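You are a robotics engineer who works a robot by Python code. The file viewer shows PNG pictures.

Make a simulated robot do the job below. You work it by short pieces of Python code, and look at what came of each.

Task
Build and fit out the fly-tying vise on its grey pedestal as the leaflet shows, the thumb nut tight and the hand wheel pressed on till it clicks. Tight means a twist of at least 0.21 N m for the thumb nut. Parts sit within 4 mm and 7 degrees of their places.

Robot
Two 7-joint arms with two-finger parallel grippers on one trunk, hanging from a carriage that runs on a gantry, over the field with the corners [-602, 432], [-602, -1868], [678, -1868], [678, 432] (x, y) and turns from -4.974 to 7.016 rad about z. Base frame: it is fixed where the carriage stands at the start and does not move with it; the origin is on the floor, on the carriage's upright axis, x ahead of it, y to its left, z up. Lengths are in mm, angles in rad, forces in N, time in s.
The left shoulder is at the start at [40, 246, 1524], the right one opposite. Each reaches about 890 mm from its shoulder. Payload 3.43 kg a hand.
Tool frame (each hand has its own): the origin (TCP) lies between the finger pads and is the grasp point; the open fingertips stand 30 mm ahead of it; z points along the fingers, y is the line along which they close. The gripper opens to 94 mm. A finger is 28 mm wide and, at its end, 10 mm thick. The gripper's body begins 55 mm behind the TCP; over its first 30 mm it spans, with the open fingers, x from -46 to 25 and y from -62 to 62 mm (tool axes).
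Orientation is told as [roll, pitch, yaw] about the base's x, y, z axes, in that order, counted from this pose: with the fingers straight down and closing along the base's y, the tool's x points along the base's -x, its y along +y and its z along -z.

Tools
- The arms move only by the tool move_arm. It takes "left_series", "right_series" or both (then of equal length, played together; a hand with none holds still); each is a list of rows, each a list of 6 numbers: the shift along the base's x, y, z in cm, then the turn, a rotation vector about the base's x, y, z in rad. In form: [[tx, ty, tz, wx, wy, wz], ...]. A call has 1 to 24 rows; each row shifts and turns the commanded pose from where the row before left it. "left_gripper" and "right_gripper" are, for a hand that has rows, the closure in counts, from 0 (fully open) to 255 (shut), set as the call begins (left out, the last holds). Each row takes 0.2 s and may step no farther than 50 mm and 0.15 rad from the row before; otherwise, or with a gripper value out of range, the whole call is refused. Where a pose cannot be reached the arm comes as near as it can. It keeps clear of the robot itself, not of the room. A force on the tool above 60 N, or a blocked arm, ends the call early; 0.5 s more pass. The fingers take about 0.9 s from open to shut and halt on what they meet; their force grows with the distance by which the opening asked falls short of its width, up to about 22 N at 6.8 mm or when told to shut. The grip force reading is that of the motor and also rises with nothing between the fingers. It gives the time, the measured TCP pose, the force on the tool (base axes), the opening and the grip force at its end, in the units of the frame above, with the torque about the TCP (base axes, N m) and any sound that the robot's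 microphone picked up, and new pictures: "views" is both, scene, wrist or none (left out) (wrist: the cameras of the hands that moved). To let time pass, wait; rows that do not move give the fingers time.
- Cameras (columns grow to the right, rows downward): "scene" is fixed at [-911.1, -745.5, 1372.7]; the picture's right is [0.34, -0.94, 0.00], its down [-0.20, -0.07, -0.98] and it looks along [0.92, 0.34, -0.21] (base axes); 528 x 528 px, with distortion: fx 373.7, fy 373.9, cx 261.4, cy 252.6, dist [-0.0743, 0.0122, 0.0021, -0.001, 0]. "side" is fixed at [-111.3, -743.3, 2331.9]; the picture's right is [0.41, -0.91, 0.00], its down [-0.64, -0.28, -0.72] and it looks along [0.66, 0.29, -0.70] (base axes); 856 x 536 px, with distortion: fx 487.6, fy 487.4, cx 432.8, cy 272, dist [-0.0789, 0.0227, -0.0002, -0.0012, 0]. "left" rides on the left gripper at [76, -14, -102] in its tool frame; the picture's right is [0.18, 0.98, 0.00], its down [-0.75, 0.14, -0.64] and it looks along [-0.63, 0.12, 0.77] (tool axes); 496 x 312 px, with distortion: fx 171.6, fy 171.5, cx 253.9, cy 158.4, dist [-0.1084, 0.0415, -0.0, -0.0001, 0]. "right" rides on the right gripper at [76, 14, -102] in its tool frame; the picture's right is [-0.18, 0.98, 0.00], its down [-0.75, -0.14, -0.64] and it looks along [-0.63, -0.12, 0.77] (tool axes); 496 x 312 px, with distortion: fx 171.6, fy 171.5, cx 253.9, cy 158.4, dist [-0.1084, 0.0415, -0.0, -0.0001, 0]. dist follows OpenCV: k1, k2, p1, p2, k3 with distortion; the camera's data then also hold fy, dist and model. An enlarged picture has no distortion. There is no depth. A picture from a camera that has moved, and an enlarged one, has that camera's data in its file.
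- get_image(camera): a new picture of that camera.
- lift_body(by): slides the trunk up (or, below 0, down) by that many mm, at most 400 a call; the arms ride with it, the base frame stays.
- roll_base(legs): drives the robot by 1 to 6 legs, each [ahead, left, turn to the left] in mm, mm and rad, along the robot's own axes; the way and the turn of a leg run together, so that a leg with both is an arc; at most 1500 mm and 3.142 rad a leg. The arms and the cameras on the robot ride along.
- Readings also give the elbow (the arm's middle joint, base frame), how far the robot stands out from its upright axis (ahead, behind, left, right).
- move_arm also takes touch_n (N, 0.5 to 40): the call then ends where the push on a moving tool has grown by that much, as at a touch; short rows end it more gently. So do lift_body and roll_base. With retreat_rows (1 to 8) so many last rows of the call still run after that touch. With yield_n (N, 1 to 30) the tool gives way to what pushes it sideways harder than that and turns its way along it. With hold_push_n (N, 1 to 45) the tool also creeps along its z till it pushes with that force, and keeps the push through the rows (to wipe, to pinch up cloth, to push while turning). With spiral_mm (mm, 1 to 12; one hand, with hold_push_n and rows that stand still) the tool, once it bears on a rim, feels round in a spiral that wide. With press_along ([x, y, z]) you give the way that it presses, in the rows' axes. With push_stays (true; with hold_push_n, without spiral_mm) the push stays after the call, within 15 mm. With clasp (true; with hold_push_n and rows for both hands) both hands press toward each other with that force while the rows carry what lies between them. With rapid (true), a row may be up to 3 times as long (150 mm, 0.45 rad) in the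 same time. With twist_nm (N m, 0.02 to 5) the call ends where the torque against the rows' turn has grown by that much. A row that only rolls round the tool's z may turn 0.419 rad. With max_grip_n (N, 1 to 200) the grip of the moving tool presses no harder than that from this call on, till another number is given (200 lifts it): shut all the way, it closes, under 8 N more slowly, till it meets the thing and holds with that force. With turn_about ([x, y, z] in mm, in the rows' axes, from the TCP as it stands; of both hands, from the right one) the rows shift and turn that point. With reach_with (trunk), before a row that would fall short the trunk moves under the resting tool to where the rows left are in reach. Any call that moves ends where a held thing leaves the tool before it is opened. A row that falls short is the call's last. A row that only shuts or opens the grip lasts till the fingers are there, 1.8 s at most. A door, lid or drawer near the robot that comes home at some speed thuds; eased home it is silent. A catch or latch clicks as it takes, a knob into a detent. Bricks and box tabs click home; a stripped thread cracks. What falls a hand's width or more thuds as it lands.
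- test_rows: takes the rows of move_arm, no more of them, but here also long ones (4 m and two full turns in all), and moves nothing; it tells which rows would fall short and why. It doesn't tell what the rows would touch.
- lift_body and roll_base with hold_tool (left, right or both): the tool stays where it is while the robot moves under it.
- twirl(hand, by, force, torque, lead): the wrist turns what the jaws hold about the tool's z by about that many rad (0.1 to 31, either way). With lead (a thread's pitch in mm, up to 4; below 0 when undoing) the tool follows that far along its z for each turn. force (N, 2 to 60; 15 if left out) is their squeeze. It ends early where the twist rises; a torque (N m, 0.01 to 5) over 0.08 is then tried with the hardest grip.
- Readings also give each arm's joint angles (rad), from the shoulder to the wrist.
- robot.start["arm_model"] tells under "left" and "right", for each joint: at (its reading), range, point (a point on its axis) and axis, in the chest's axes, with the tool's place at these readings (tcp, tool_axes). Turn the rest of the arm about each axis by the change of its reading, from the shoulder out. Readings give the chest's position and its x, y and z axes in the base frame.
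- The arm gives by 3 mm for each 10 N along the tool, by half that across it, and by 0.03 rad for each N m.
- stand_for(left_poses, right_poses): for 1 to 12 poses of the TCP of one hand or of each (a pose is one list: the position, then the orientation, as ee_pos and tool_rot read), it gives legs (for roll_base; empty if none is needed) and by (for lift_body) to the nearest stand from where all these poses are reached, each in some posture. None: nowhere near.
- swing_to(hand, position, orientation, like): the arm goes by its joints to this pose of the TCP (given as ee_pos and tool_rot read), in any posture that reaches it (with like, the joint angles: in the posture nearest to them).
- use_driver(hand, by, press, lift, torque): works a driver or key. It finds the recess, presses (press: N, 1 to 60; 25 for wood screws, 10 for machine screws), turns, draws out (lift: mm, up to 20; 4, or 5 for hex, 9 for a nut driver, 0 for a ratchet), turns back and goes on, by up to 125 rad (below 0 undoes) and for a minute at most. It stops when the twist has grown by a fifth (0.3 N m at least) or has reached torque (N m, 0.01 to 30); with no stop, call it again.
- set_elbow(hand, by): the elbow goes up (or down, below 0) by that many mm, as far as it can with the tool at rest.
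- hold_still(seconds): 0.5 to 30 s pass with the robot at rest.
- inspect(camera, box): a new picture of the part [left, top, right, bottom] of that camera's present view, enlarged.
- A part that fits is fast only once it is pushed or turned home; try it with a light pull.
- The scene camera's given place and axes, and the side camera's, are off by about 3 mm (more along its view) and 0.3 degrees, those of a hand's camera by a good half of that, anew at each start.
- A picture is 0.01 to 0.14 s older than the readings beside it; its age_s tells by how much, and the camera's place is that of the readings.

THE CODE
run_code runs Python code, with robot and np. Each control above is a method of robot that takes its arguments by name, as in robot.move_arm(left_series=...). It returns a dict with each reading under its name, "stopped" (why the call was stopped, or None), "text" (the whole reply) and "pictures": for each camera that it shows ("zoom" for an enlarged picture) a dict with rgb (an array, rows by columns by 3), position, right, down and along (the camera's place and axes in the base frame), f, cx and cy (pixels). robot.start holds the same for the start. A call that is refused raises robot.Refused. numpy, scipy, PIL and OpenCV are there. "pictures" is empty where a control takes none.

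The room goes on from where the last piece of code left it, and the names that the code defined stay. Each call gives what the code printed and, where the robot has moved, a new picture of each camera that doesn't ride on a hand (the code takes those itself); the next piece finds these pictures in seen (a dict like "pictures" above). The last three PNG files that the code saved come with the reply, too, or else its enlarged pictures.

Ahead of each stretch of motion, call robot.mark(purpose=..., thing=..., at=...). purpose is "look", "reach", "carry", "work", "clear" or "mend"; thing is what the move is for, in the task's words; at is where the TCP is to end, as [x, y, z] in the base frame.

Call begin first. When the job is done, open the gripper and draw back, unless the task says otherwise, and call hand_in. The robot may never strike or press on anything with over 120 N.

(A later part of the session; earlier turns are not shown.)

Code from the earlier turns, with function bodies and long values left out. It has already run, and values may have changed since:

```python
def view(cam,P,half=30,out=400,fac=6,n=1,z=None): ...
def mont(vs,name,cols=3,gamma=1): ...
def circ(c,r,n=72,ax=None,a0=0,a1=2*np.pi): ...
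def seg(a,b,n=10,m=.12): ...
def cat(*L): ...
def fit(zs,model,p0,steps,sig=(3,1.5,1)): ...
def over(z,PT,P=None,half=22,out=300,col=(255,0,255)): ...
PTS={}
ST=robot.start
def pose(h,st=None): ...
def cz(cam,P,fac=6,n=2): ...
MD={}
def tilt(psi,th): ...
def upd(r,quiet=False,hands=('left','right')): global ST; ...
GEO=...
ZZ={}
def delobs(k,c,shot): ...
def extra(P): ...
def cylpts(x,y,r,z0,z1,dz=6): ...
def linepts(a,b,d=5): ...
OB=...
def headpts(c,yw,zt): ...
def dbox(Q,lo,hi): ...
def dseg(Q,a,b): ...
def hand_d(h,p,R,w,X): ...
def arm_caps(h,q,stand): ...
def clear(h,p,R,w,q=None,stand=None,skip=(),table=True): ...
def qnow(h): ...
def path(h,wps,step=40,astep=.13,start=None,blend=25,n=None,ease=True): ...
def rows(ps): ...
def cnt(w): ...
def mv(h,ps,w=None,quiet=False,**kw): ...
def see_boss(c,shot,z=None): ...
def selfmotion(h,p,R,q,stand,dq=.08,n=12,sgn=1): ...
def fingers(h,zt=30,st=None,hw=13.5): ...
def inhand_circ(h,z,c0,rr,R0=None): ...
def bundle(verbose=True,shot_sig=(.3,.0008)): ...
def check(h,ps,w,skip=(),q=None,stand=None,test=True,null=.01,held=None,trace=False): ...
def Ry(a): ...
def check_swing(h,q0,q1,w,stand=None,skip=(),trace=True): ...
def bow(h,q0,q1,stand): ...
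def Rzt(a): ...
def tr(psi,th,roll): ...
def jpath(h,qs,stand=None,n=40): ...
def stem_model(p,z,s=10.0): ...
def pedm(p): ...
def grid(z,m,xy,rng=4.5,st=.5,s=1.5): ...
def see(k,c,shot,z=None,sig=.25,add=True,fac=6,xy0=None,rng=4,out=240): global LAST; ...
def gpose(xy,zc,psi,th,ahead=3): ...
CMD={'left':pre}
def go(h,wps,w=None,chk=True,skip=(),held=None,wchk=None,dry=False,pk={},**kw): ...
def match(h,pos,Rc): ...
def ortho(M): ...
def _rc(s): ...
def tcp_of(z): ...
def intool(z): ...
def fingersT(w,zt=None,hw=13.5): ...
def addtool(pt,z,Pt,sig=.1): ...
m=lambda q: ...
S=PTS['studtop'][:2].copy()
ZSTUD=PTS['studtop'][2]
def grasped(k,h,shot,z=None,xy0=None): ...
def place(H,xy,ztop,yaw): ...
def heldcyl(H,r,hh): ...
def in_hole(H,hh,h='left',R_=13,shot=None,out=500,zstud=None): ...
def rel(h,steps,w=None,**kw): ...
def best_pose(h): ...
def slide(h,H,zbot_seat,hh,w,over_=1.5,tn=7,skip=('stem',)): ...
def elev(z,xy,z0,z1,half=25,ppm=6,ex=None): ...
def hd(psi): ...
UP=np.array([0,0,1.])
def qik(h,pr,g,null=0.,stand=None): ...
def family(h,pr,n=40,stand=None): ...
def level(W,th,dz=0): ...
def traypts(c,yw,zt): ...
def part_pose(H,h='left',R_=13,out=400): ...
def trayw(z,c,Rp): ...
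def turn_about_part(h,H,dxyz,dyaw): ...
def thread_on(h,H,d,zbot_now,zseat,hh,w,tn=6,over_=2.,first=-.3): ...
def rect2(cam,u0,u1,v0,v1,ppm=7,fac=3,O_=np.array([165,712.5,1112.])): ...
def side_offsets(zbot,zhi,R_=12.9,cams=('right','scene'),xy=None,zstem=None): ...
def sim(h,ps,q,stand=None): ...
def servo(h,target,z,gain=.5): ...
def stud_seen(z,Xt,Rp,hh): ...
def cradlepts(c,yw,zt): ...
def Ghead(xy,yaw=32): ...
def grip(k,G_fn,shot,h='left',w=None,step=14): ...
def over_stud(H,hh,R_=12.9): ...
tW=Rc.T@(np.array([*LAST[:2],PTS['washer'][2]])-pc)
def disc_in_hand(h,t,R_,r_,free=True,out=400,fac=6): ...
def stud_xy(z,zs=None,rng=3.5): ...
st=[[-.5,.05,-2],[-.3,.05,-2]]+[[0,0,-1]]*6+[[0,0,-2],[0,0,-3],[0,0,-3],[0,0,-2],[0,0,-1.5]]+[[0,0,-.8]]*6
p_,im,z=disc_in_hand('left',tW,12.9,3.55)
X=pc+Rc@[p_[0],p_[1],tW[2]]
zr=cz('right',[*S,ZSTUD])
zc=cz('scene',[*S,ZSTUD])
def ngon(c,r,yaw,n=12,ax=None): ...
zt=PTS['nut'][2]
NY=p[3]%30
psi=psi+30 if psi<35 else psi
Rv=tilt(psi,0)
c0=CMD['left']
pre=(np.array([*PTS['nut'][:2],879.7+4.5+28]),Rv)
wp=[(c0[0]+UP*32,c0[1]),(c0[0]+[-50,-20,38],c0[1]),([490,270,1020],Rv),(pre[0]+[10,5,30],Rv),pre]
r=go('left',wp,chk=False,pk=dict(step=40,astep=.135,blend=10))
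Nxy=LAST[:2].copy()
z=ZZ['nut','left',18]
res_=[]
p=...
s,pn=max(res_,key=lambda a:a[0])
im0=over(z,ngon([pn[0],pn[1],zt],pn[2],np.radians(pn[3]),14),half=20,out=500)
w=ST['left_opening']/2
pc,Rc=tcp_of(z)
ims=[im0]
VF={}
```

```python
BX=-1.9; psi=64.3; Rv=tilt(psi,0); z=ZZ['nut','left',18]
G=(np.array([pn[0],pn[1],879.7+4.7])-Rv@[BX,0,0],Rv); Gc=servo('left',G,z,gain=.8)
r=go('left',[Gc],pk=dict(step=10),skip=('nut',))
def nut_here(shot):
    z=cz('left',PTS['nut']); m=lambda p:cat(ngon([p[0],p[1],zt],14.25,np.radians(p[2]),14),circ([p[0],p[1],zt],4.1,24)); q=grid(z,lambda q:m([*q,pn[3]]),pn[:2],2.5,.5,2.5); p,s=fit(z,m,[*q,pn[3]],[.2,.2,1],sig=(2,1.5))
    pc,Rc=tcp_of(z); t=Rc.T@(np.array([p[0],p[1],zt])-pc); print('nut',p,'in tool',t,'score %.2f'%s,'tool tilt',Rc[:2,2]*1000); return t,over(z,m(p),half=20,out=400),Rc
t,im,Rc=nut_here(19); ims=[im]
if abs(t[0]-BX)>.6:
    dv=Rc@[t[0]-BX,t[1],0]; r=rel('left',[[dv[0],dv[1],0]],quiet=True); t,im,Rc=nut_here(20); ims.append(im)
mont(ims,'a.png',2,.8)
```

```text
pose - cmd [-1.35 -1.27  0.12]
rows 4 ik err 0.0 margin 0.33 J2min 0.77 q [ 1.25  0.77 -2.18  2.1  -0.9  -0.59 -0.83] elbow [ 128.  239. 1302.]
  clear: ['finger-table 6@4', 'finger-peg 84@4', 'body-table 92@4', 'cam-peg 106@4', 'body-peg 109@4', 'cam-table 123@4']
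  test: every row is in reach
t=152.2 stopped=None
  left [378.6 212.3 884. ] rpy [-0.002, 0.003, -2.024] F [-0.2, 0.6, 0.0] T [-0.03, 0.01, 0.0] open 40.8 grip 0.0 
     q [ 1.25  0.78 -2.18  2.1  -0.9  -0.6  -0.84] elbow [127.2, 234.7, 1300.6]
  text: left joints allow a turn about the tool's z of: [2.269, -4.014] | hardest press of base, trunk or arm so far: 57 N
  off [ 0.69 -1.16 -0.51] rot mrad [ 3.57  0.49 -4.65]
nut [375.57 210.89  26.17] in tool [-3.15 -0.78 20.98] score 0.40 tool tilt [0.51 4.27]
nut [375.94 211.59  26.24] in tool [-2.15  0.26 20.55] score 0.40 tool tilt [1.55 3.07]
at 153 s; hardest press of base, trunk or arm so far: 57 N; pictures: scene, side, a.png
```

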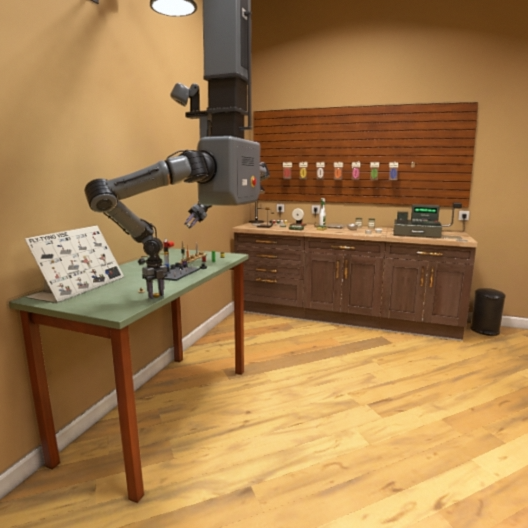

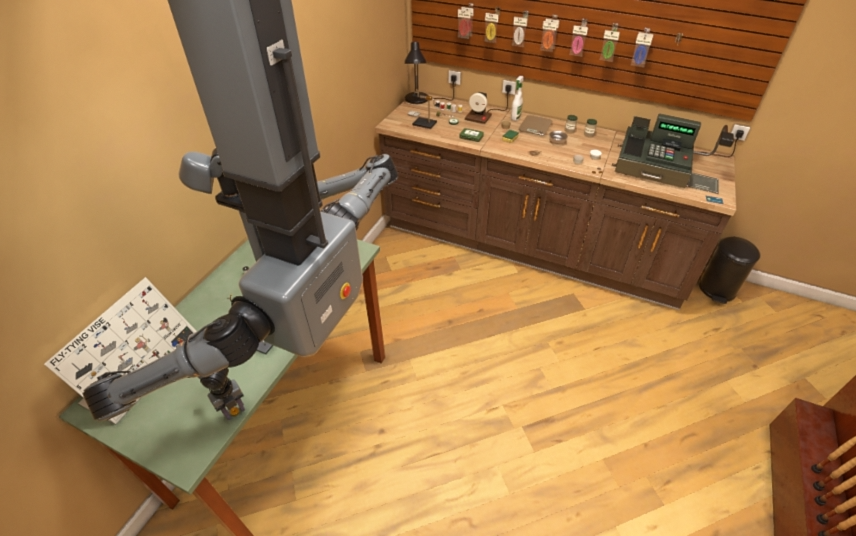

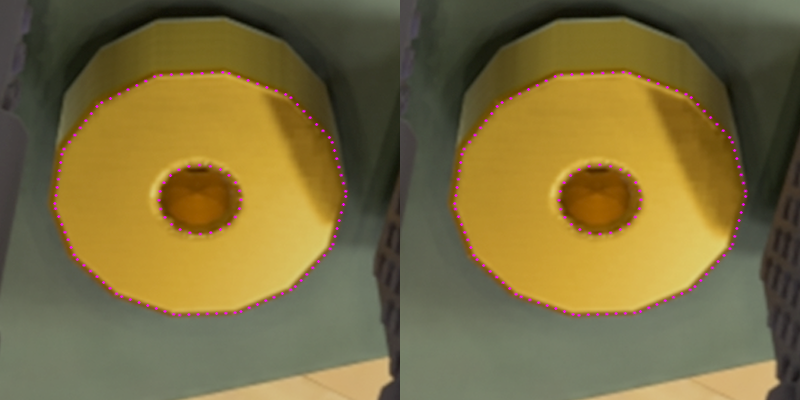

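```python
import inspect, time
names='pose best_pose qnow stand_now upd leg_to tilt tr frame hd Rz R2rpy gpose place turn_about_part path jpath rows check check_swing bow sim ik qik family best clear cylpts mv go rel servo grip grasped thread_on cnt snap cz corr tcp_of intool proj ray onz tri view elev top over mont save fit grid edge circ seg sq ngon cyl_sil cat see disc_in_hand stud_xy nut_here headm fingersT bundle'.split()
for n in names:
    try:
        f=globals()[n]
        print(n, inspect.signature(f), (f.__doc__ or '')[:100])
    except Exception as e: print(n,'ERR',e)
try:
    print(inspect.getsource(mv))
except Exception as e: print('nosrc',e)
print(CMD)
print(pose('left'),pose('right'))
print(OB.keys()); print(PTS); print(GEO)
```

```text
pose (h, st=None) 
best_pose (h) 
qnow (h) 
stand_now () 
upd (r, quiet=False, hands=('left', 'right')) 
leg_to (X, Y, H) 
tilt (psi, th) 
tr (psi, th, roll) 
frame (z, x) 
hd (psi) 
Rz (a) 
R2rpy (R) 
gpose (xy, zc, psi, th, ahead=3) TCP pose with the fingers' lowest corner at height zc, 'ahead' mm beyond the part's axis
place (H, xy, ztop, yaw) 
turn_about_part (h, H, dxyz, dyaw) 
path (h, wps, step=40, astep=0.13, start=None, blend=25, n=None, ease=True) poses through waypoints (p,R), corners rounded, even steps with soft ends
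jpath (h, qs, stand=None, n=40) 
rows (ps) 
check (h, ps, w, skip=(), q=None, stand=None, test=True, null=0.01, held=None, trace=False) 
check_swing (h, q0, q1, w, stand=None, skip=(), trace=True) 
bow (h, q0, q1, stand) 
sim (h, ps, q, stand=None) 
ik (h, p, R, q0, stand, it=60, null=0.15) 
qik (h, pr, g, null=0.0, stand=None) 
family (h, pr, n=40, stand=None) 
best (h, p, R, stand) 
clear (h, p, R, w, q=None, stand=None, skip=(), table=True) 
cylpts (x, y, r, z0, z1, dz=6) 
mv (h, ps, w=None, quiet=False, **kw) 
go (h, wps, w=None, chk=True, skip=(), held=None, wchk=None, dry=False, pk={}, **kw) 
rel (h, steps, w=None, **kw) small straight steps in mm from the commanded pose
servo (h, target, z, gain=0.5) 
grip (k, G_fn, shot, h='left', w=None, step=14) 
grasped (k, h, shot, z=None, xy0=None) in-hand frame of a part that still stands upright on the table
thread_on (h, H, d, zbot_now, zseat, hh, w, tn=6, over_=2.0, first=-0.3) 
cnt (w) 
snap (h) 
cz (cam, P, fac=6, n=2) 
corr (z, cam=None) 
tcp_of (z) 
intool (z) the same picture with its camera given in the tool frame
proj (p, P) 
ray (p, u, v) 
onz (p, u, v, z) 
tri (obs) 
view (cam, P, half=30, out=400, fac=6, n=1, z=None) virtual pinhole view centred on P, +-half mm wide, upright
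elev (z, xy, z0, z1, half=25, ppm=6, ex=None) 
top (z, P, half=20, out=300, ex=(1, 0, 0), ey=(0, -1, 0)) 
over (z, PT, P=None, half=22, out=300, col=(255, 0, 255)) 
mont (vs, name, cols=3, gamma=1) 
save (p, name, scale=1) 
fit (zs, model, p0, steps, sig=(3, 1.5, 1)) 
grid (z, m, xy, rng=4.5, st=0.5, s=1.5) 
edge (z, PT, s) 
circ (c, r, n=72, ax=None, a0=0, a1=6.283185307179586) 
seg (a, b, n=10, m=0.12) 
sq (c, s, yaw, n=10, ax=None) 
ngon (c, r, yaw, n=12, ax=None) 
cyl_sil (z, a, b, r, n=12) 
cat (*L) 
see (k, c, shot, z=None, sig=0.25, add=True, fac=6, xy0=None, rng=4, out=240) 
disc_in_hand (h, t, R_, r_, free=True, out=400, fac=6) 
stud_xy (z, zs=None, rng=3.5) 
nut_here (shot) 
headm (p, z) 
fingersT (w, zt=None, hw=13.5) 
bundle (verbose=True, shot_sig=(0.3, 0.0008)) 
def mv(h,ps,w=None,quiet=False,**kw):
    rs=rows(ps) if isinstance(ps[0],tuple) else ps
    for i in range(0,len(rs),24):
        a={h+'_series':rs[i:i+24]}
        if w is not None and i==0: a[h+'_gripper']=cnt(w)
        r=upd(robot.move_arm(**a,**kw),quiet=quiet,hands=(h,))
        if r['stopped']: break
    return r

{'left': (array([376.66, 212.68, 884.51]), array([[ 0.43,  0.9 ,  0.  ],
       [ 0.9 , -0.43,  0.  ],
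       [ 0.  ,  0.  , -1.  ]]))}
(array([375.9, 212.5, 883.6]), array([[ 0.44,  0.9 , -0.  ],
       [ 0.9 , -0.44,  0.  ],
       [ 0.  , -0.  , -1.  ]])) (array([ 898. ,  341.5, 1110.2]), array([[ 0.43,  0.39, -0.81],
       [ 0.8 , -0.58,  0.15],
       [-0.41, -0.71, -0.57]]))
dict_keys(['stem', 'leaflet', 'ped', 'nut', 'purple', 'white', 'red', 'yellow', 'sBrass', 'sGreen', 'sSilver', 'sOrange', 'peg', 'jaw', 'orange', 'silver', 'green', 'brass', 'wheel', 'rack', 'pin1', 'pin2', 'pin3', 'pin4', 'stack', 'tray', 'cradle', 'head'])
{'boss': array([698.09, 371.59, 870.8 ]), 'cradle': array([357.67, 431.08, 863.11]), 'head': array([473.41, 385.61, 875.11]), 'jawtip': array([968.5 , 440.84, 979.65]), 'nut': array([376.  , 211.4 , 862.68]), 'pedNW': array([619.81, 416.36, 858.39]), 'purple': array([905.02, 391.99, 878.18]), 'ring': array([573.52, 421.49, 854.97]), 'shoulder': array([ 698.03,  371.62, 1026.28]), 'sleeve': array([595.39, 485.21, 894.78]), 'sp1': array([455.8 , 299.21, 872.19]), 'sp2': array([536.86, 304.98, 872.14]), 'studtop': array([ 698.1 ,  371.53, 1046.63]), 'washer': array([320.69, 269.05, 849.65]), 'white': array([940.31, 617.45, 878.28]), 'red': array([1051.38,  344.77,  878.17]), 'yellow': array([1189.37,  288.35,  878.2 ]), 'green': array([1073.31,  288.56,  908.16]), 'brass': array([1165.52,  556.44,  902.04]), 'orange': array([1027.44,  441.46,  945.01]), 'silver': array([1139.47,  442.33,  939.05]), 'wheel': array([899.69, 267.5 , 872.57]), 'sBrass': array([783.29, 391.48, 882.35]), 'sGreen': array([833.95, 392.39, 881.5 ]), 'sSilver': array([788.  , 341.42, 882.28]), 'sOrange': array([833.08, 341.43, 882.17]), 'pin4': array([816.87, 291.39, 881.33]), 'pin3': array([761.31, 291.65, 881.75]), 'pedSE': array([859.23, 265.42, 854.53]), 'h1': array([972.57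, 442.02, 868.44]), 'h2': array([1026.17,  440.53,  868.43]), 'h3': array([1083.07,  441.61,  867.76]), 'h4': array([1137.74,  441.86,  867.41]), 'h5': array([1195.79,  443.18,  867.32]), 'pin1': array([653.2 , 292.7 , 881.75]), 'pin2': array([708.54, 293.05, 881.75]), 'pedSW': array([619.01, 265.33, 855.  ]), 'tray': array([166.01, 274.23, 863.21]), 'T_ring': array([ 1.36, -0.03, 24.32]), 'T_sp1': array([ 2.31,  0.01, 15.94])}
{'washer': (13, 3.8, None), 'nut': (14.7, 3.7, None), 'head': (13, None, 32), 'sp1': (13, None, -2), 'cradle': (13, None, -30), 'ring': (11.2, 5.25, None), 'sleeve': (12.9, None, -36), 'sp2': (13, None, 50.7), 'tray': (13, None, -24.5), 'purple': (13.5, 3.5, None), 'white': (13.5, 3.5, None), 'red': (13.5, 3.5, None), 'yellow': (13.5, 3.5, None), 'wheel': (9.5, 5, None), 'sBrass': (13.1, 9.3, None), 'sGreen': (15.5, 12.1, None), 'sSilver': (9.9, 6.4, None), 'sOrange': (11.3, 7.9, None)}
at 153 s; hardest press of base, trunk or arm so far: 57 N; pictures: none, as the robot has not moved
```

```python
CMD['right']=(np.array([900,340,1110.]),tr(170,55,120))
r=mv('left',[[0]*6],0)
t,im,Rc=nut_here(9); TN=t.copy()
v=view('left',pose('left')[0]+np.array([0,0,-22]),40,500,fac=3)
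mont([im,v],'a.png',2,.7)
```

```text
t=153.4 stopped=None
  left [376.  212.5 883.5] rpy [-0.002, 0.003, -2.024] F [0.1, -0.1, 0.2] T [-0.01, -0.01, 0.0] open 28.5 grip 21.8 
     q [ 1.25  0.78 -2.18  2.1  -0.9  -0.6  -0.84] elbow [128.0, 236.9, 1298.6]
  text: left joints allow a turn about the tool's z of: [2.269, -4.014] | hardest press of base, trunk or arm so far: 57 N
nut [376.08 211.56  26.39] in tool [-2.03  0.34 20.45] score 0.35 tool tilt [1.67 3.06]
at 153 s; hardest press of base, trunk or arm so far: 57 N; pictures: scene, side, a.png
```

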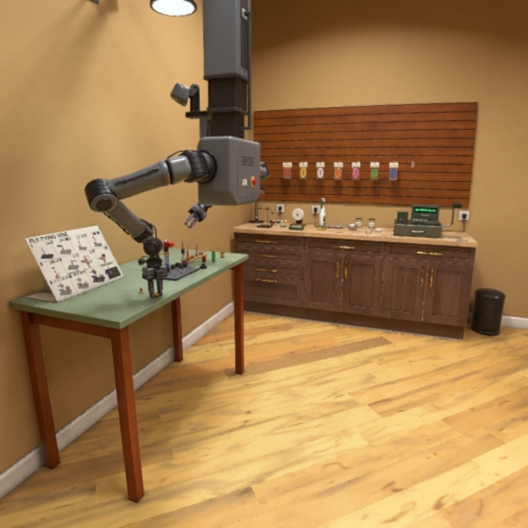

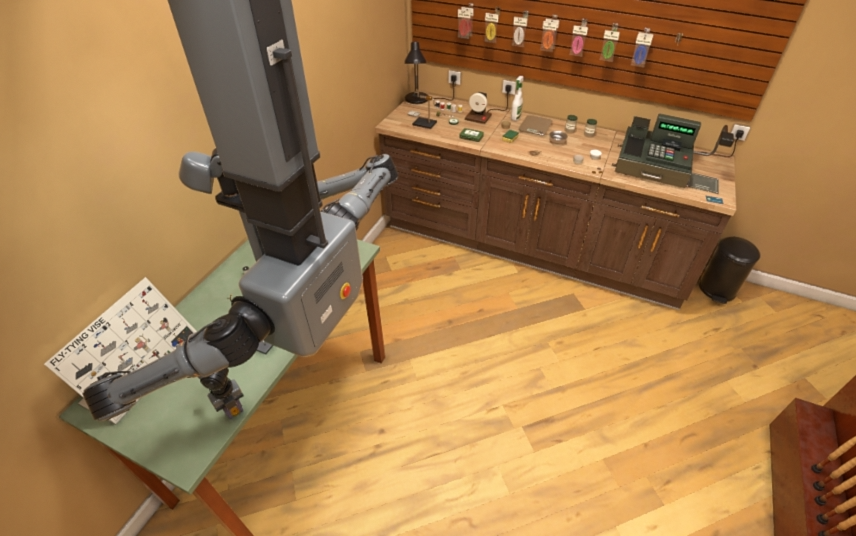

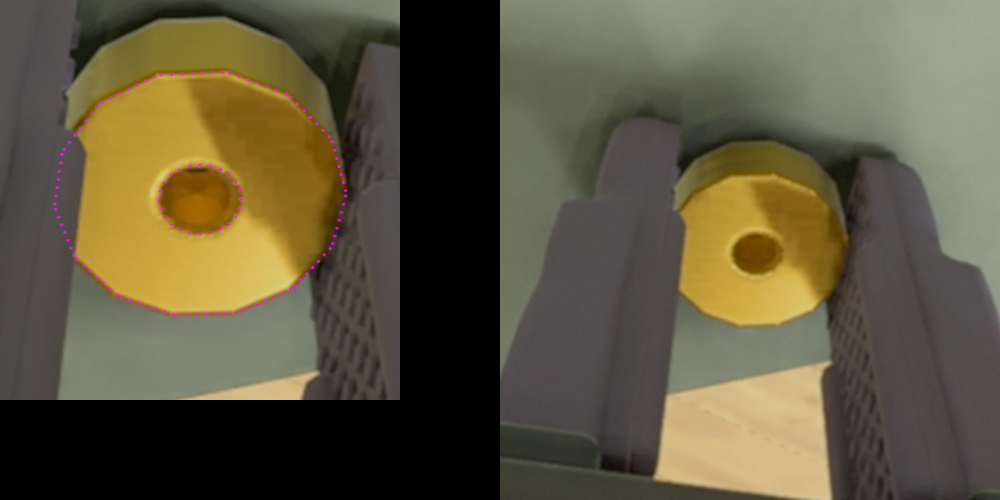

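```python
OB.pop('nut',None)
print(S,ZSTUD,BX)
p0,R0=CMD['left']
for hdg in (40,50,64.3):
    Rn=tilt(hdg,0); hov=np.array([S[0],S[1],ZSTUD+36.45+9])
    wps=[(p0+[0,0,45],R0),((500,300,1060),tilt((64.3+hdg)/2,0)),(hov+[-70,-15,22],Rn),(hov+[0,0,12],Rn),(hov,Rn)]
    ps=go('left',wps,dry=True,held=np.array([[0,0,36.45],[14,0,32],[-14,0,32]]))
```

```text
[698.1  371.53] 1046.6280054418914 -1.9
rows 13 ik err 0.0 margin 0.12 J2min -0.14 q [ 1.67 -0.14 -1.82  1.46 -1.32  0.13 -0.85] elbow [ 423.  328. 1425.]
  clear: ['finger-table 6@0', 'held-stem 9@13', 'finger-stem 18@13', 'held-stack 24@13', 'held-head 27@13', 'finger-stack 29@13', 'finger-head 32@13']
  test: every row is in reach
rows 13 ik err 0.0 margin 0.11 J2min -0.13 q [ 1.66 -0.13 -1.81  1.45 -1.33  0.12 -0.68] elbow [ 422.  328. 1422.]
  clear: ['finger-table 6@0', 'held-stem 9@13', 'finger-stem 18@13', 'held-stack 24@13', 'held-head 27@13', 'finger-stack 29@13', 'finger-head 32@13']
  test: every row is in reach
rows 13 ik err 0.0 margin 0.09 J2min -0.13 q [ 1.65 -0.13 -1.8   1.45 -1.35  0.11 -0.44] elbow [ 422.  329. 1419.]
  clear: ['finger-table 6@0', 'held-stem 9@13', 'finger-stem 18@13', 'held-stack 24@13', 'held-head 27@13', 'finger-stack 29@13', 'finger-head 32@13']
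  test: every row is in reach
at 153 s; hardest press of base, trunk or arm so far: 57 N; pictures: scene, side
```

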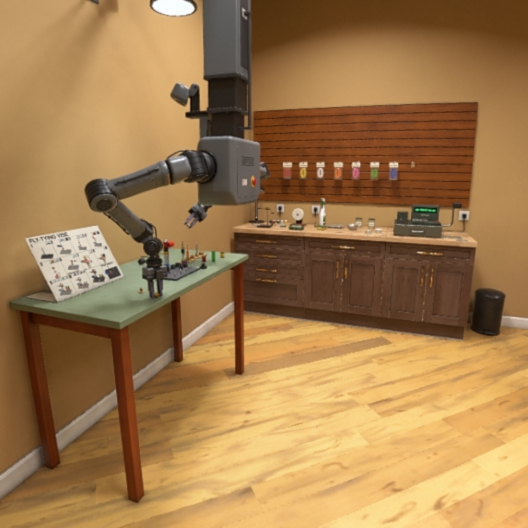

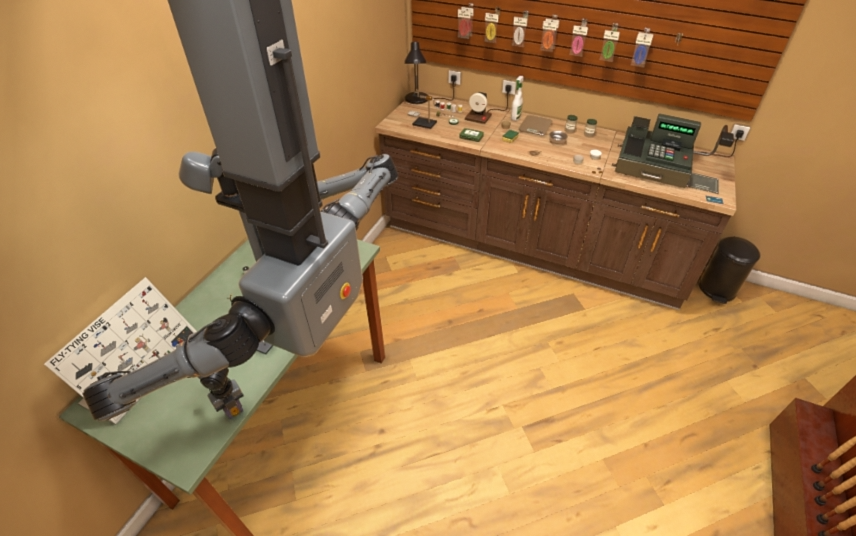

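```python
print(MD['left']['lo'],MD['left']['hi']); print(MD['right']['lo'],MD['right']['hi'])
print(ST['text'])
```

```text
[-1.15 -0.4  -2.57  0.03 -1.47 -2.01 -3.  ] [2.97 2.57 2.57 2.51 1.47 2.01 3.  ]
[-1.15 -0.4  -2.57  0.03 -1.47 -2.01 -3.  ] [2.97 2.57 2.57 2.51 1.47 2.01 3.  ]
clock: 153.4
left_ee_pos: [376.0, 212.5, 883.5]
left_tool_rot: [-0.002, 0.003, -2.024]
left_wrist_force: [0.1, -0.1, 0.2]
left_mean force: [0.25, -0.12, 0.05]
left_wrist_torque: [-0.01, -0.01, 0.0]
left_opening: 28.5
left_grip_force: 21.8
left_joint angles: [1.246, 0.78, -2.183, 2.103, -0.901, -0.602, -0.841]
left_elbow: [128.0, 236.9, 1298.6]
right_ee_pos: [898.2, 341.5, 1110.3]
right_tool_rot: [-0.899, -0.426, -2.066]
right_wrist_force: [0.3, 0.7, -0.7]
right_mean force: [0.01, 0.04, -0.31]
right_wrist_torque: [0.0, 0.0, -0.04]
right_opening: 19.4
right_grip_force: 22.7
right_joint angles: [0.569, 1.555, -0.967, 2.012, -0.614, 0.606, -0.305]
right_elbow: [1177.3, 27.9, 1382.3]
left joints allow a turn about the tool's z of: [2.269, -4.014]
trunk travel left (down, up): [-553.0, 228.0]
robot x, y, heading: [595.6, -42.3, 1.567]
stands out: [444.0, 94.0, 546.0, 652.0]
chest position: [593.6, -42.5, 1399.9]
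chest axes: [[-0.0007, 1.0, 0.0], [-1.0, -0.0007, 0.0], [0.0, 0.0, 1.0]]
hardest press of base, trunk or arm so far: 57 N
at 153 s; hardest press of base, trunk or arm so far: 57 N; pictures: none, as the robot has not moved
```

```python
hdg=32; Rn=tilt(hdg,0); hov=np.array([S[0],S[1],ZSTUD+36.45+7])
robot.mark(purpose='carry',thing='thumb nut',at=[float(S[0]),float(S[1]),float(ZSTUD+36.45)])
wps=[(p0+[0,0,45],R0),((500,300,1060),tilt((64.3+hdg)/2,0)),(hov+[-70,-15,24],Rn),(hov+[0,0,14],Rn),(hov,Rn)]
r=go('left',wps,held=np.array([[0,0,36.45],[14,0,32],[-14,0,32]]))
def nutlook(name='a.png'):
    Pm=np.array([S[0],S[1],ZSTUD+3])
    zr=cz('right',Pm,6,3); zs=cz('scene',Pm,6,4); zl=cz('left',Pm,3,2)
    mont([elev(zr,S,1020,1080,25,8),elev(zs,S,1020,1080,25,8),view(None,Pm,35,480,z=zl)],name,3)
    return zr,zs,zl
zr,zs,zl=nutlook(); print(best_pose('left'))
```

```text
rows 13 ik err 0.0 margin 0.13 J2min -0.14 q [ 1.67 -0.14 -1.83  1.46 -1.31  0.13 -0.99] elbow [ 424.  328. 1426.]
  clear: ['finger-table 6@0', 'held-stem 7@13', 'finger-stem 17@13', 'held-stack 22@13', 'held-head 25@13', 'finger-stack 27@13', 'finger-head 30@13']
  test: every row is in reach
t=156.6 stopped=None
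  left [ 698.5  370.1 1088.9] rpy [-0.003, 0.004, -2.583] F [0.3, -0.1, -0.4] T [0.01, -0.02, -0.04] open 28.4 grip 21.9 
     q [ 1.73 -0.15 -1.91  1.49 -1.22  0.19 -0.94] elbow [428.0, 325.6, 1443.4]
  text: left joints allow a turn about the tool's z of: [2.443, -4.014] | hardest press of base, trunk or arm so far: 57 N
  off [ 0.4  -1.43 -1.18] rot mrad [ 4.66 -1.8   0.09]
(array([ 698.23,  370.51, 1089.45]), array([[ 0.85,  0.53,  0.  ],
       [ 0.53, -0.85,  0.  ],
       [ 0.  , -0.  , -1.  ]]))
at 157 s; hardest press of base, trunk or arm so far: 57 N; pictures: scene, side, a.png
```

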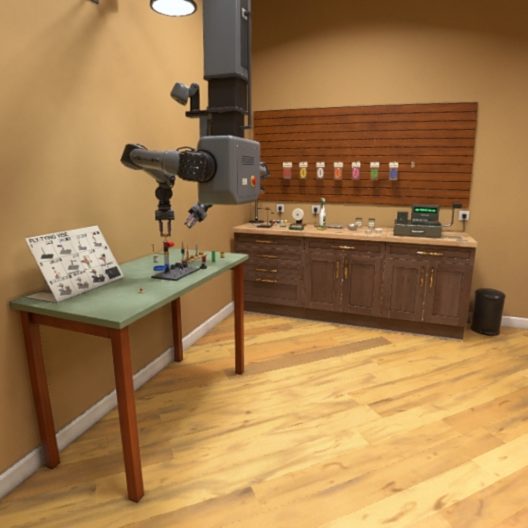

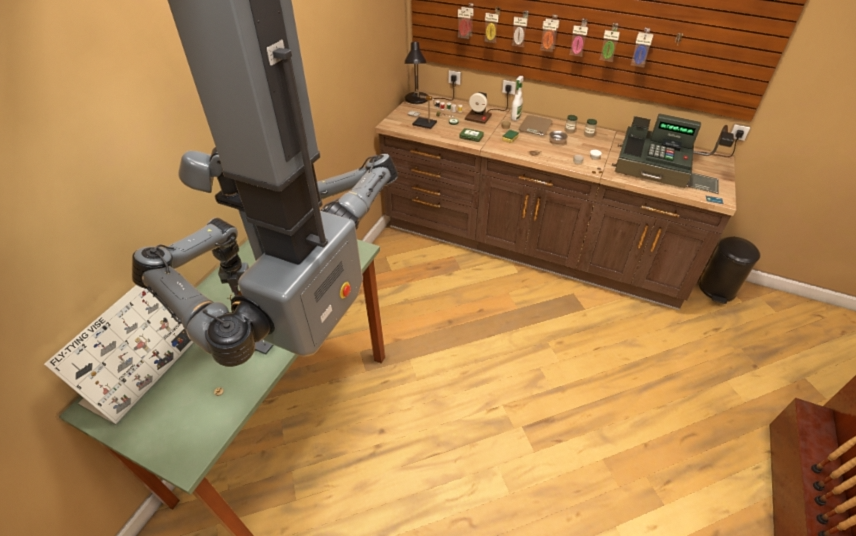

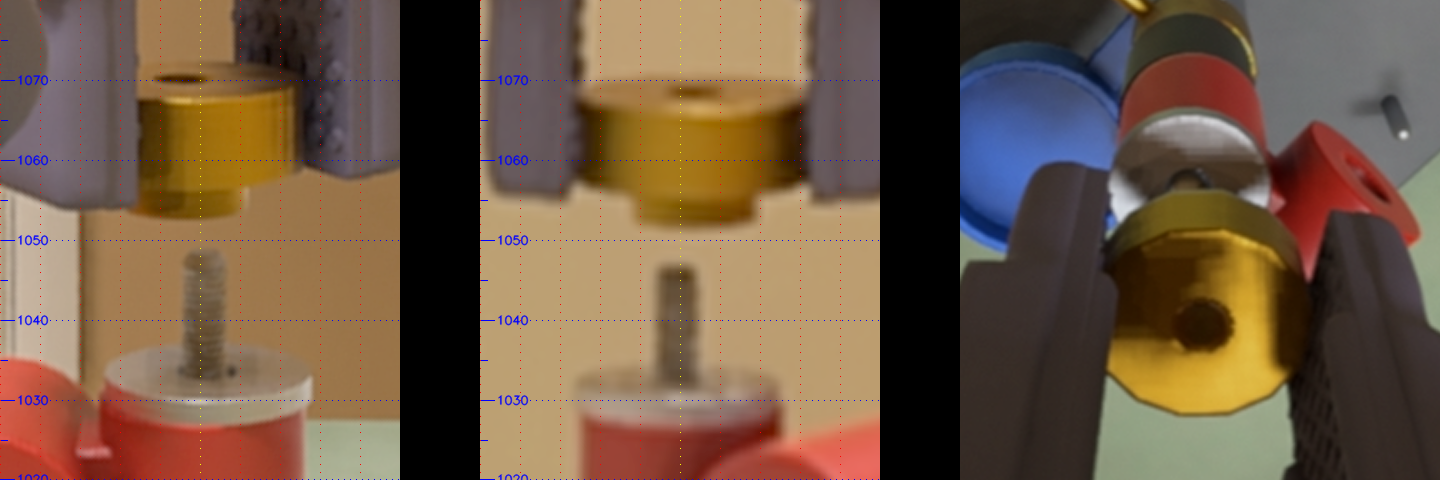

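```python
r=rel('left',[[0.3,2.0,-1.5],[0.1,1.0,-1.5]])
zr,zs,zl=nutlook(); print(best_pose('left'))
```

```text
t=157.3 stopped=None
  left [ 699.8  373.  1085.5] rpy [-0.001, 0.002, -2.585] F [-0.3, 0.5, -0.5] T [0.01, 0.01, -0.02] open 28.4 grip 21.3 
     q [ 1.73 -0.16 -1.92  1.47 -1.21  0.19 -0.95] elbow [429.8, 325.5, 1444.7]
  text: left joints allow a turn about the tool's z of: [2.443, -4.014] | hardest press of base, trunk or arm so far: 57 N
(array([ 700.12,  371.82, 1085.83]), array([[ 0.85,  0.53,  0.  ],
       [ 0.53, -0.85,  0.  ],
       [ 0.  ,  0.  , -1.  ]]))
at 157 s; hardest press of base, trunk or arm so far: 57 N; pictures: scene, side, a.png
```

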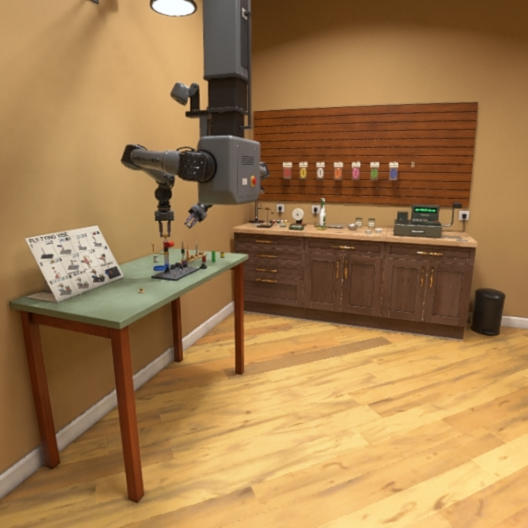

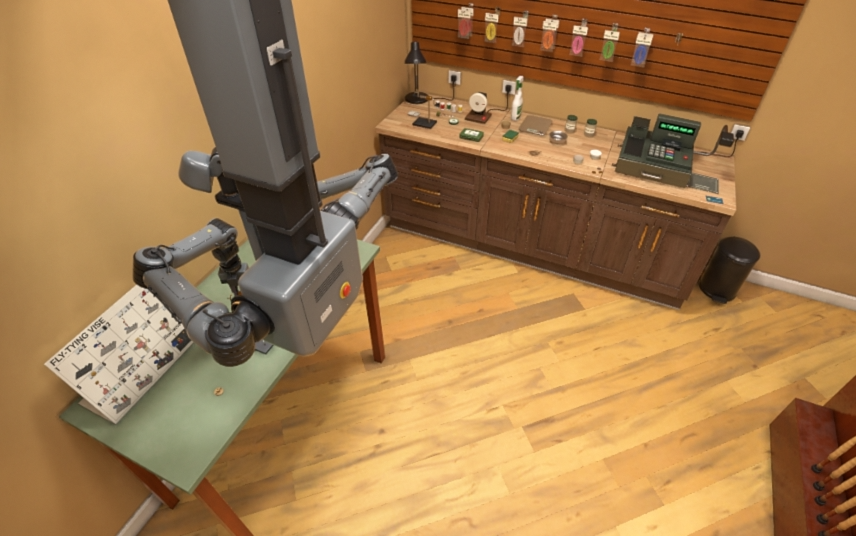

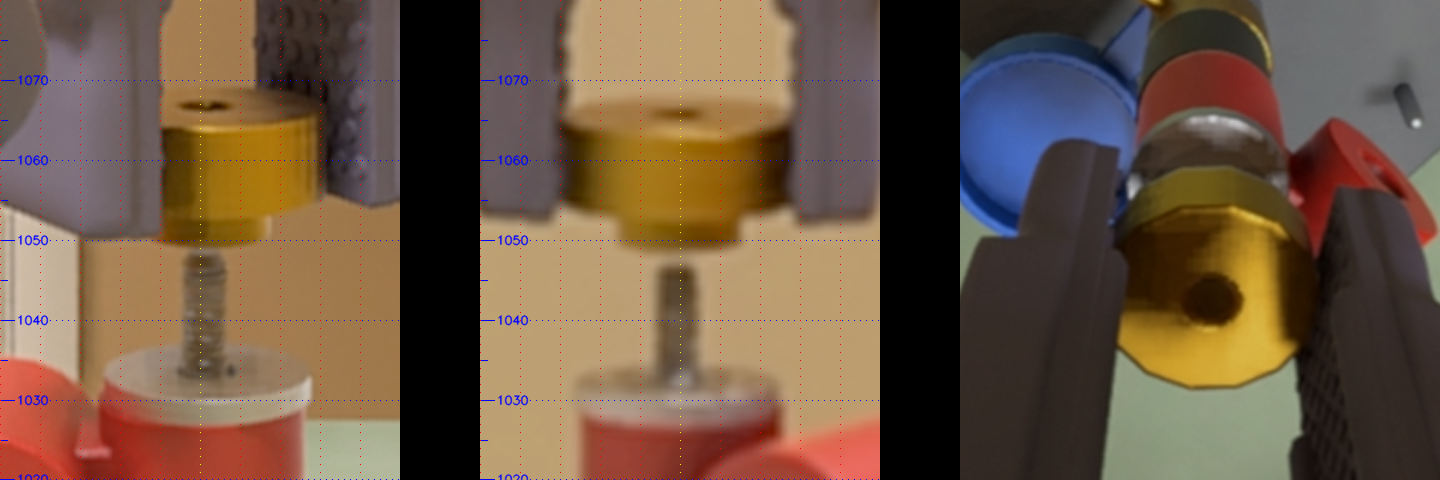

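```python
r=rel('left',[[-0.4,0.1,-.8]]+[[0,0,-.8]]*9,touch_n=4)
zr,zs,zl=nutlook(); print(best_pose('left'))
```

```text
t=159.6 stopped=None
  left [ 697.3  374.1 1077.7] rpy [-0.003, 0.002, -2.583] F [-0.1, -0.2, -0.4] T [-0.01, 0.03, -0.01] open 28.4 grip 21.8 
     q [ 1.72 -0.16 -1.93  1.46 -1.2   0.18 -0.95] elbow [431.0, 326.2, 1438.3]
  text: left joints allow a turn about the tool's z of: [2.443, -4.014] | hardest press of base, trunk or arm so far: 57 N
(array([ 697.67,  373.4 , 1077.6 ]), array([[ 0.85,  0.53,  0.  ],
       [ 0.53, -0.85,  0.  ],
       [ 0.  , -0.  , -1.  ]]))
at 160 s; hardest press of base, trunk or arm so far: 57 N; pictures: scene, side, a.png
```

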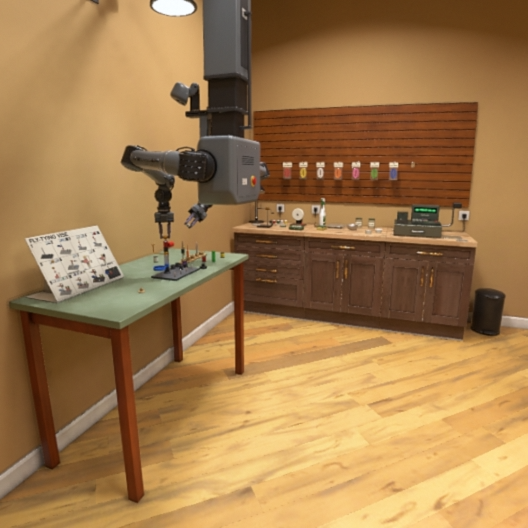

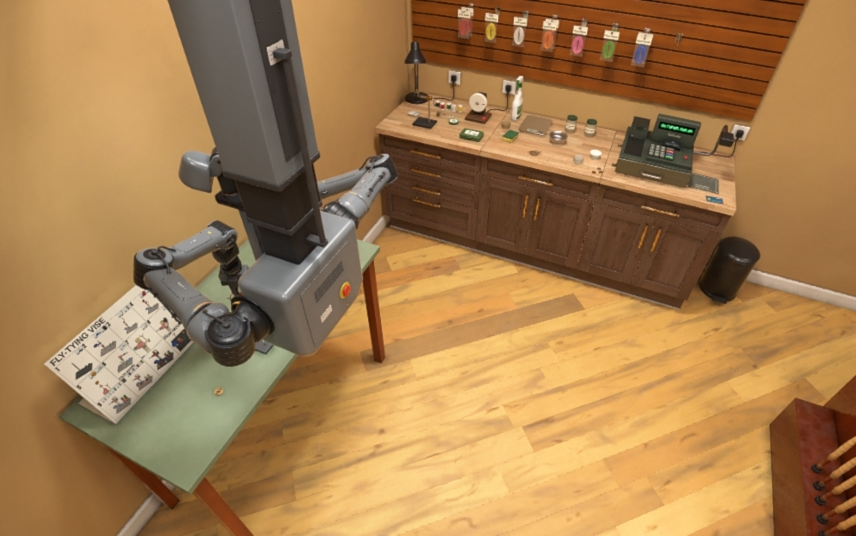

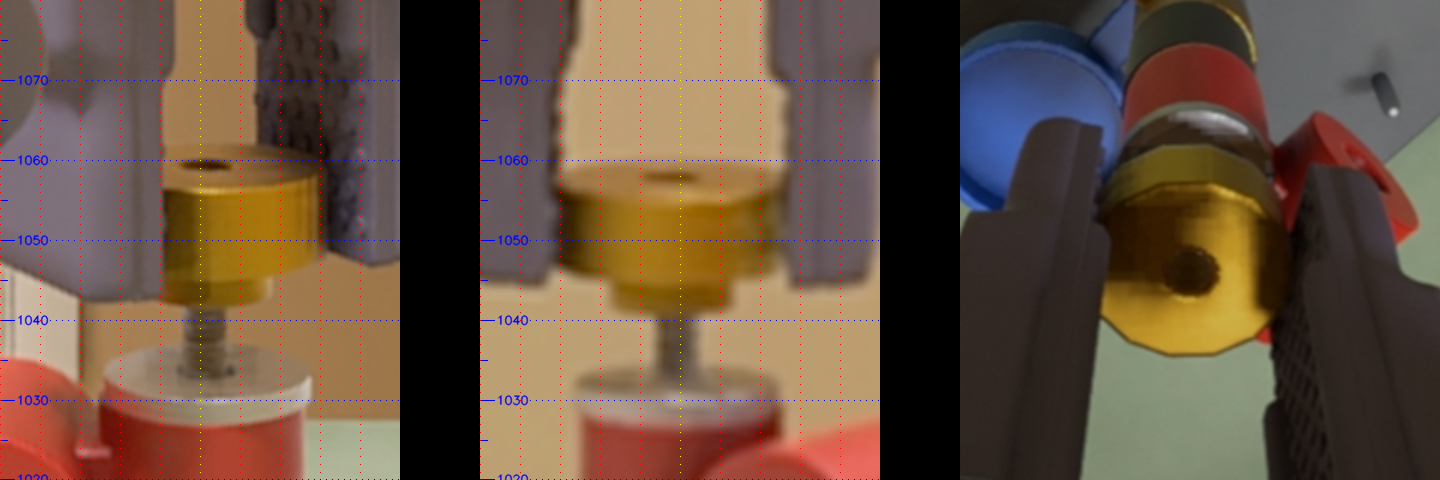

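```python
r=rel('left',[[0.6,-0.1,-.7]]+[[0,0,-.7]]*11,touch_n=4)
zr,zs,zl=nutlook(); print(best_pose('left'))
```

```text
t=162.1 stopped=stopped in row 10 (left hand): the force on the tool changed by as much as was asked; the commanded pose now lies on the row's line, as far along as the tool got
  left [ 697.5  372.4 1072.9] rpy [-0.001, 0.002, -2.585] F [0.5, -1.1, 0.8] T [-0.05, -0.02, 0.0] open 28.3 grip 22.6 
     q [ 1.71 -0.16 -1.94  1.46 -1.2   0.17 -0.95] elbow [430.3, 326.8, 1436.7]
  text: left joints allow a turn about the tool's z of: [2.443, -4.014] | hardest press of base, trunk or arm so far: 57 N | stopped in row 10 (left hand): the force on the tool changed by as much as was asked; the commanded pose now lies on the row's line, as far along as the tool got
(array([ 698.15,  373.21, 1073.37]), array([[ 0.85,  0.53,  0.  ],
       [ 0.53, -0.85,  0.  ],
       [ 0.  ,  0.  , -1.  ]]))
at 162 s; hardest press of base, trunk or arm so far: 57 N; pictures: scene, side, a.png
```

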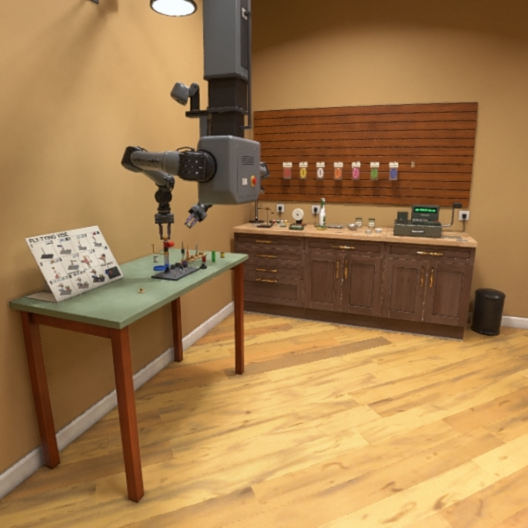

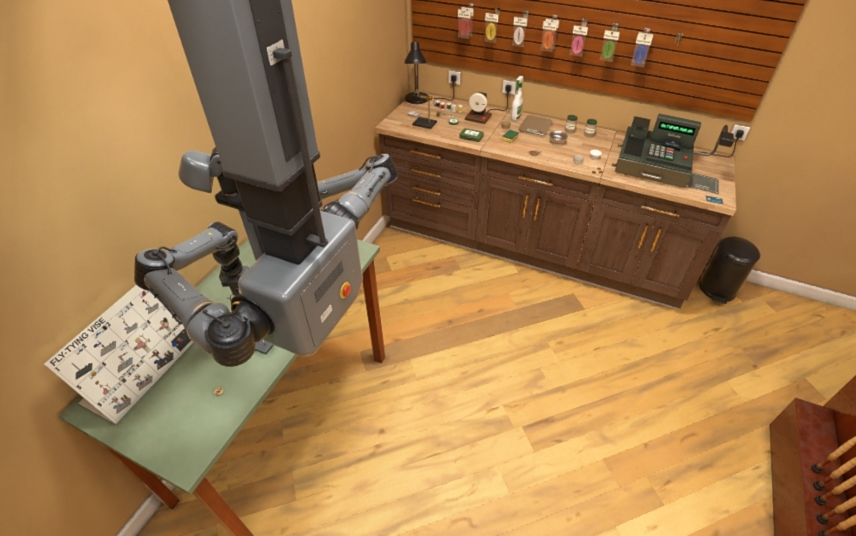

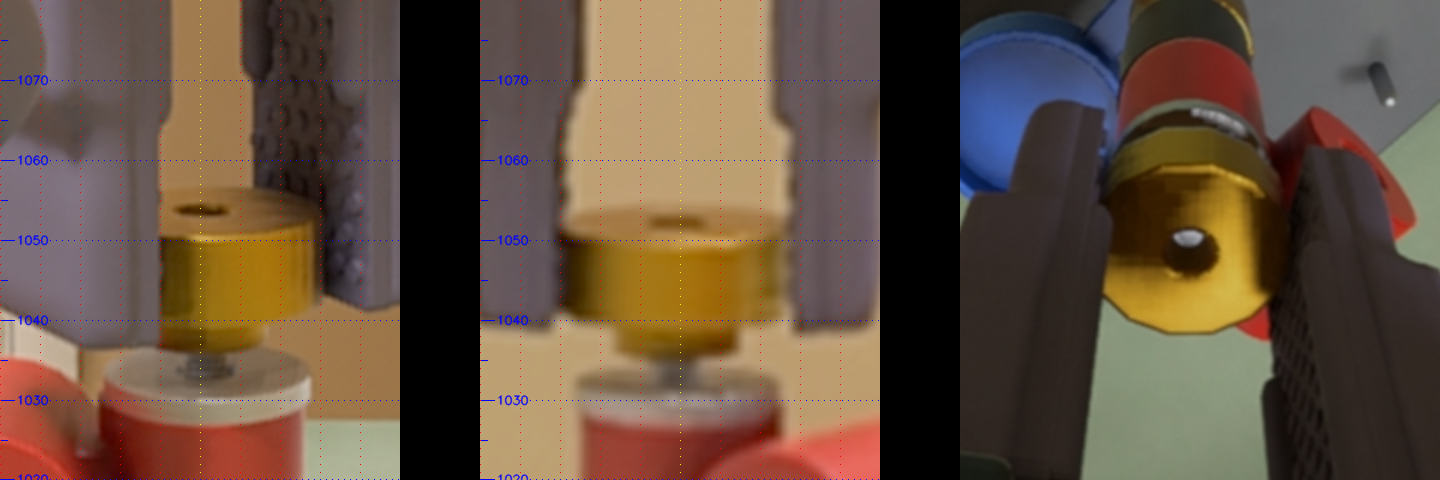

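```python
robot.mark(purpose='work',thing='thumb nut',at=[float(S[0]),float(S[1]),1068.5])
r=upd(robot.twirl(hand='left',by=12.6,force=15,torque=0.3,lead=1.0),hands=('left',))
zr,zs,zl=nutlook(); print(best_pose('left'))
```

```text
t=209.4 stopped=None
  left [ 697.9  372.4 1070.7] rpy [0.007, 0.008, -2.615] F [0.1, 0.7, -0.4] T [-0.03, 0.0, 0.01] open 44.1 grip 0.1 
     q [ 1.6  -0.13 -1.81  1.43 -1.32  0.06 -1.05] elbow [419.0, 332.0, 1405.5]
  text: hardest press of base, trunk or arm so far: 57 N | fingers rolled: 12.601 | strokes: 6
(array([ 697.19,  372.23, 1070.74]), array([[ 0.86,  0.5 ,  0.01],
       [ 0.5 , -0.86, -0.  ],
       [ 0.01,  0.01, -1.  ]]))
at 209 s; hardest press of base, trunk or arm so far: 57 N; pictures: scene, side, a.png
```

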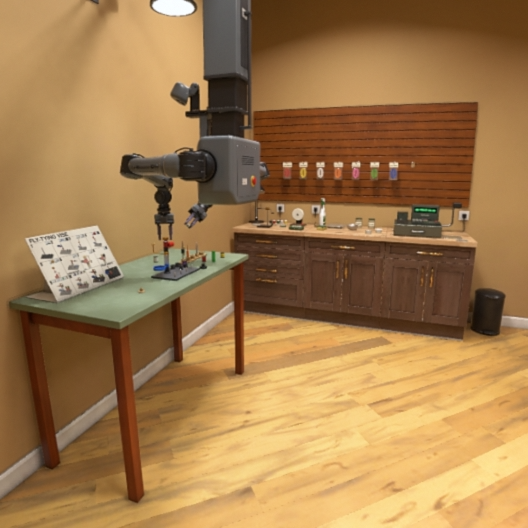

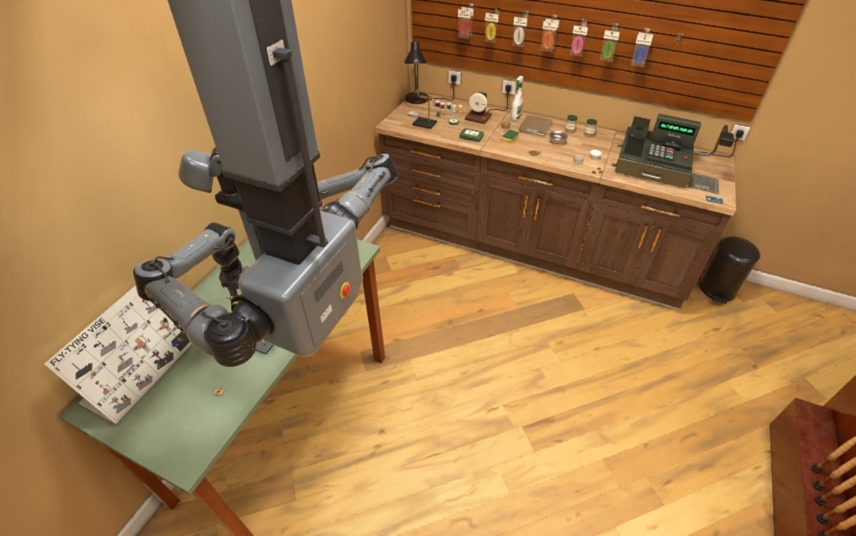

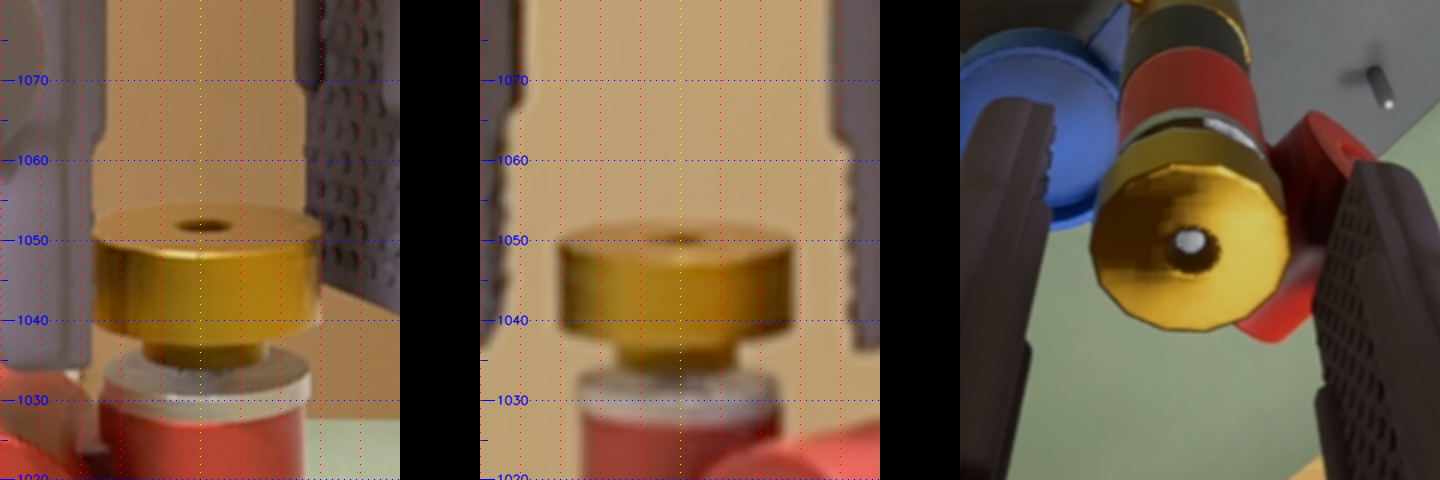

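```python
r=upd(robot.twirl(hand='left',by=25,force=15,torque=0.3,lead=1.0),hands=('left',))
print(r['text'])
zr,zs,zl=nutlook(); print(best_pose('left'))
```

```text
t=273.6 stopped=None
  left [ 697.8  370.1 1066.5] rpy [-0.003, 0.008, 1.563] F [0.3, 0.0, -0.3] T [-0.04, 0.0, 0.04] open 43.4 grip 0.0 
     q [ 1.79 -0.2  -2.07  1.49 -1.04  0.27 -3.02] elbow [442.1, 319.5, 1462.3]
  text: hardest press of base, trunk or arm so far: 57 N | fingers rolled: 17.802 | strokes: 7
clock: 273.6
left_ee_pos: [697.8, 370.1, 1066.5]
left_tool_rot: [-0.003, 0.008, 1.563]
left_wrist_force: [0.3, 0.0, -0.3]
left_mean force: [-0.11, -0.13, -0.99]
left_wrist_torque: [-0.04, 0.0, 0.04]
left_opening: 43.4
left_grip_force: 0.0
left_joint angles: [1.794, -0.204, -2.066, 1.489, -1.042, 0.267, -3.016]
left_elbow: [442.1, 319.5, 1462.3]
right_ee_pos: [898.1, 341.5, 1110.2]
right_tool_rot: [-0.899, -0.426, -2.066]
right_wrist_force: [-0.3, -0.8, 0.4]
right_mean force: [0.08, 0.08, -0.04]
right_wrist_torque: [0.0, 0.01, 0.02]
right_opening: 19.4
right_grip_force: 21.8
right_joint angles: [0.565, 1.55, -0.97, 2.007, -0.613, 0.604, -0.312]
right_elbow: [1177.6, 29.8, 1385.9]
trunk travel left (down, up): [-556.0, 225.0]
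robot x, y, heading: [595.6, -42.3, 1.567]
stands out: [460.0, 94.0, 314.0, 652.0]
chest position: [593.0, -42.6, 1402.5]
chest axes: [[-0.0007, 1.0, 0.0], [-1.0, -0.0007, 0.0], [0.0, 0.0, 1.0]]
hardest press of base, trunk or arm so far: 57 N
fingers rolled: 17.802
strokes: 7
(array([ 696.63,  370.68, 1066.85]), array([[-0.01, -1.  ,  0.  ],
       [-1.  ,  0.01, -0.01],
       [ 0.01, -0.  , -1.  ]]))
at 274 s; hardest press of base, trunk or arm so far: 57 N; pictures: scene, side, a.png
```

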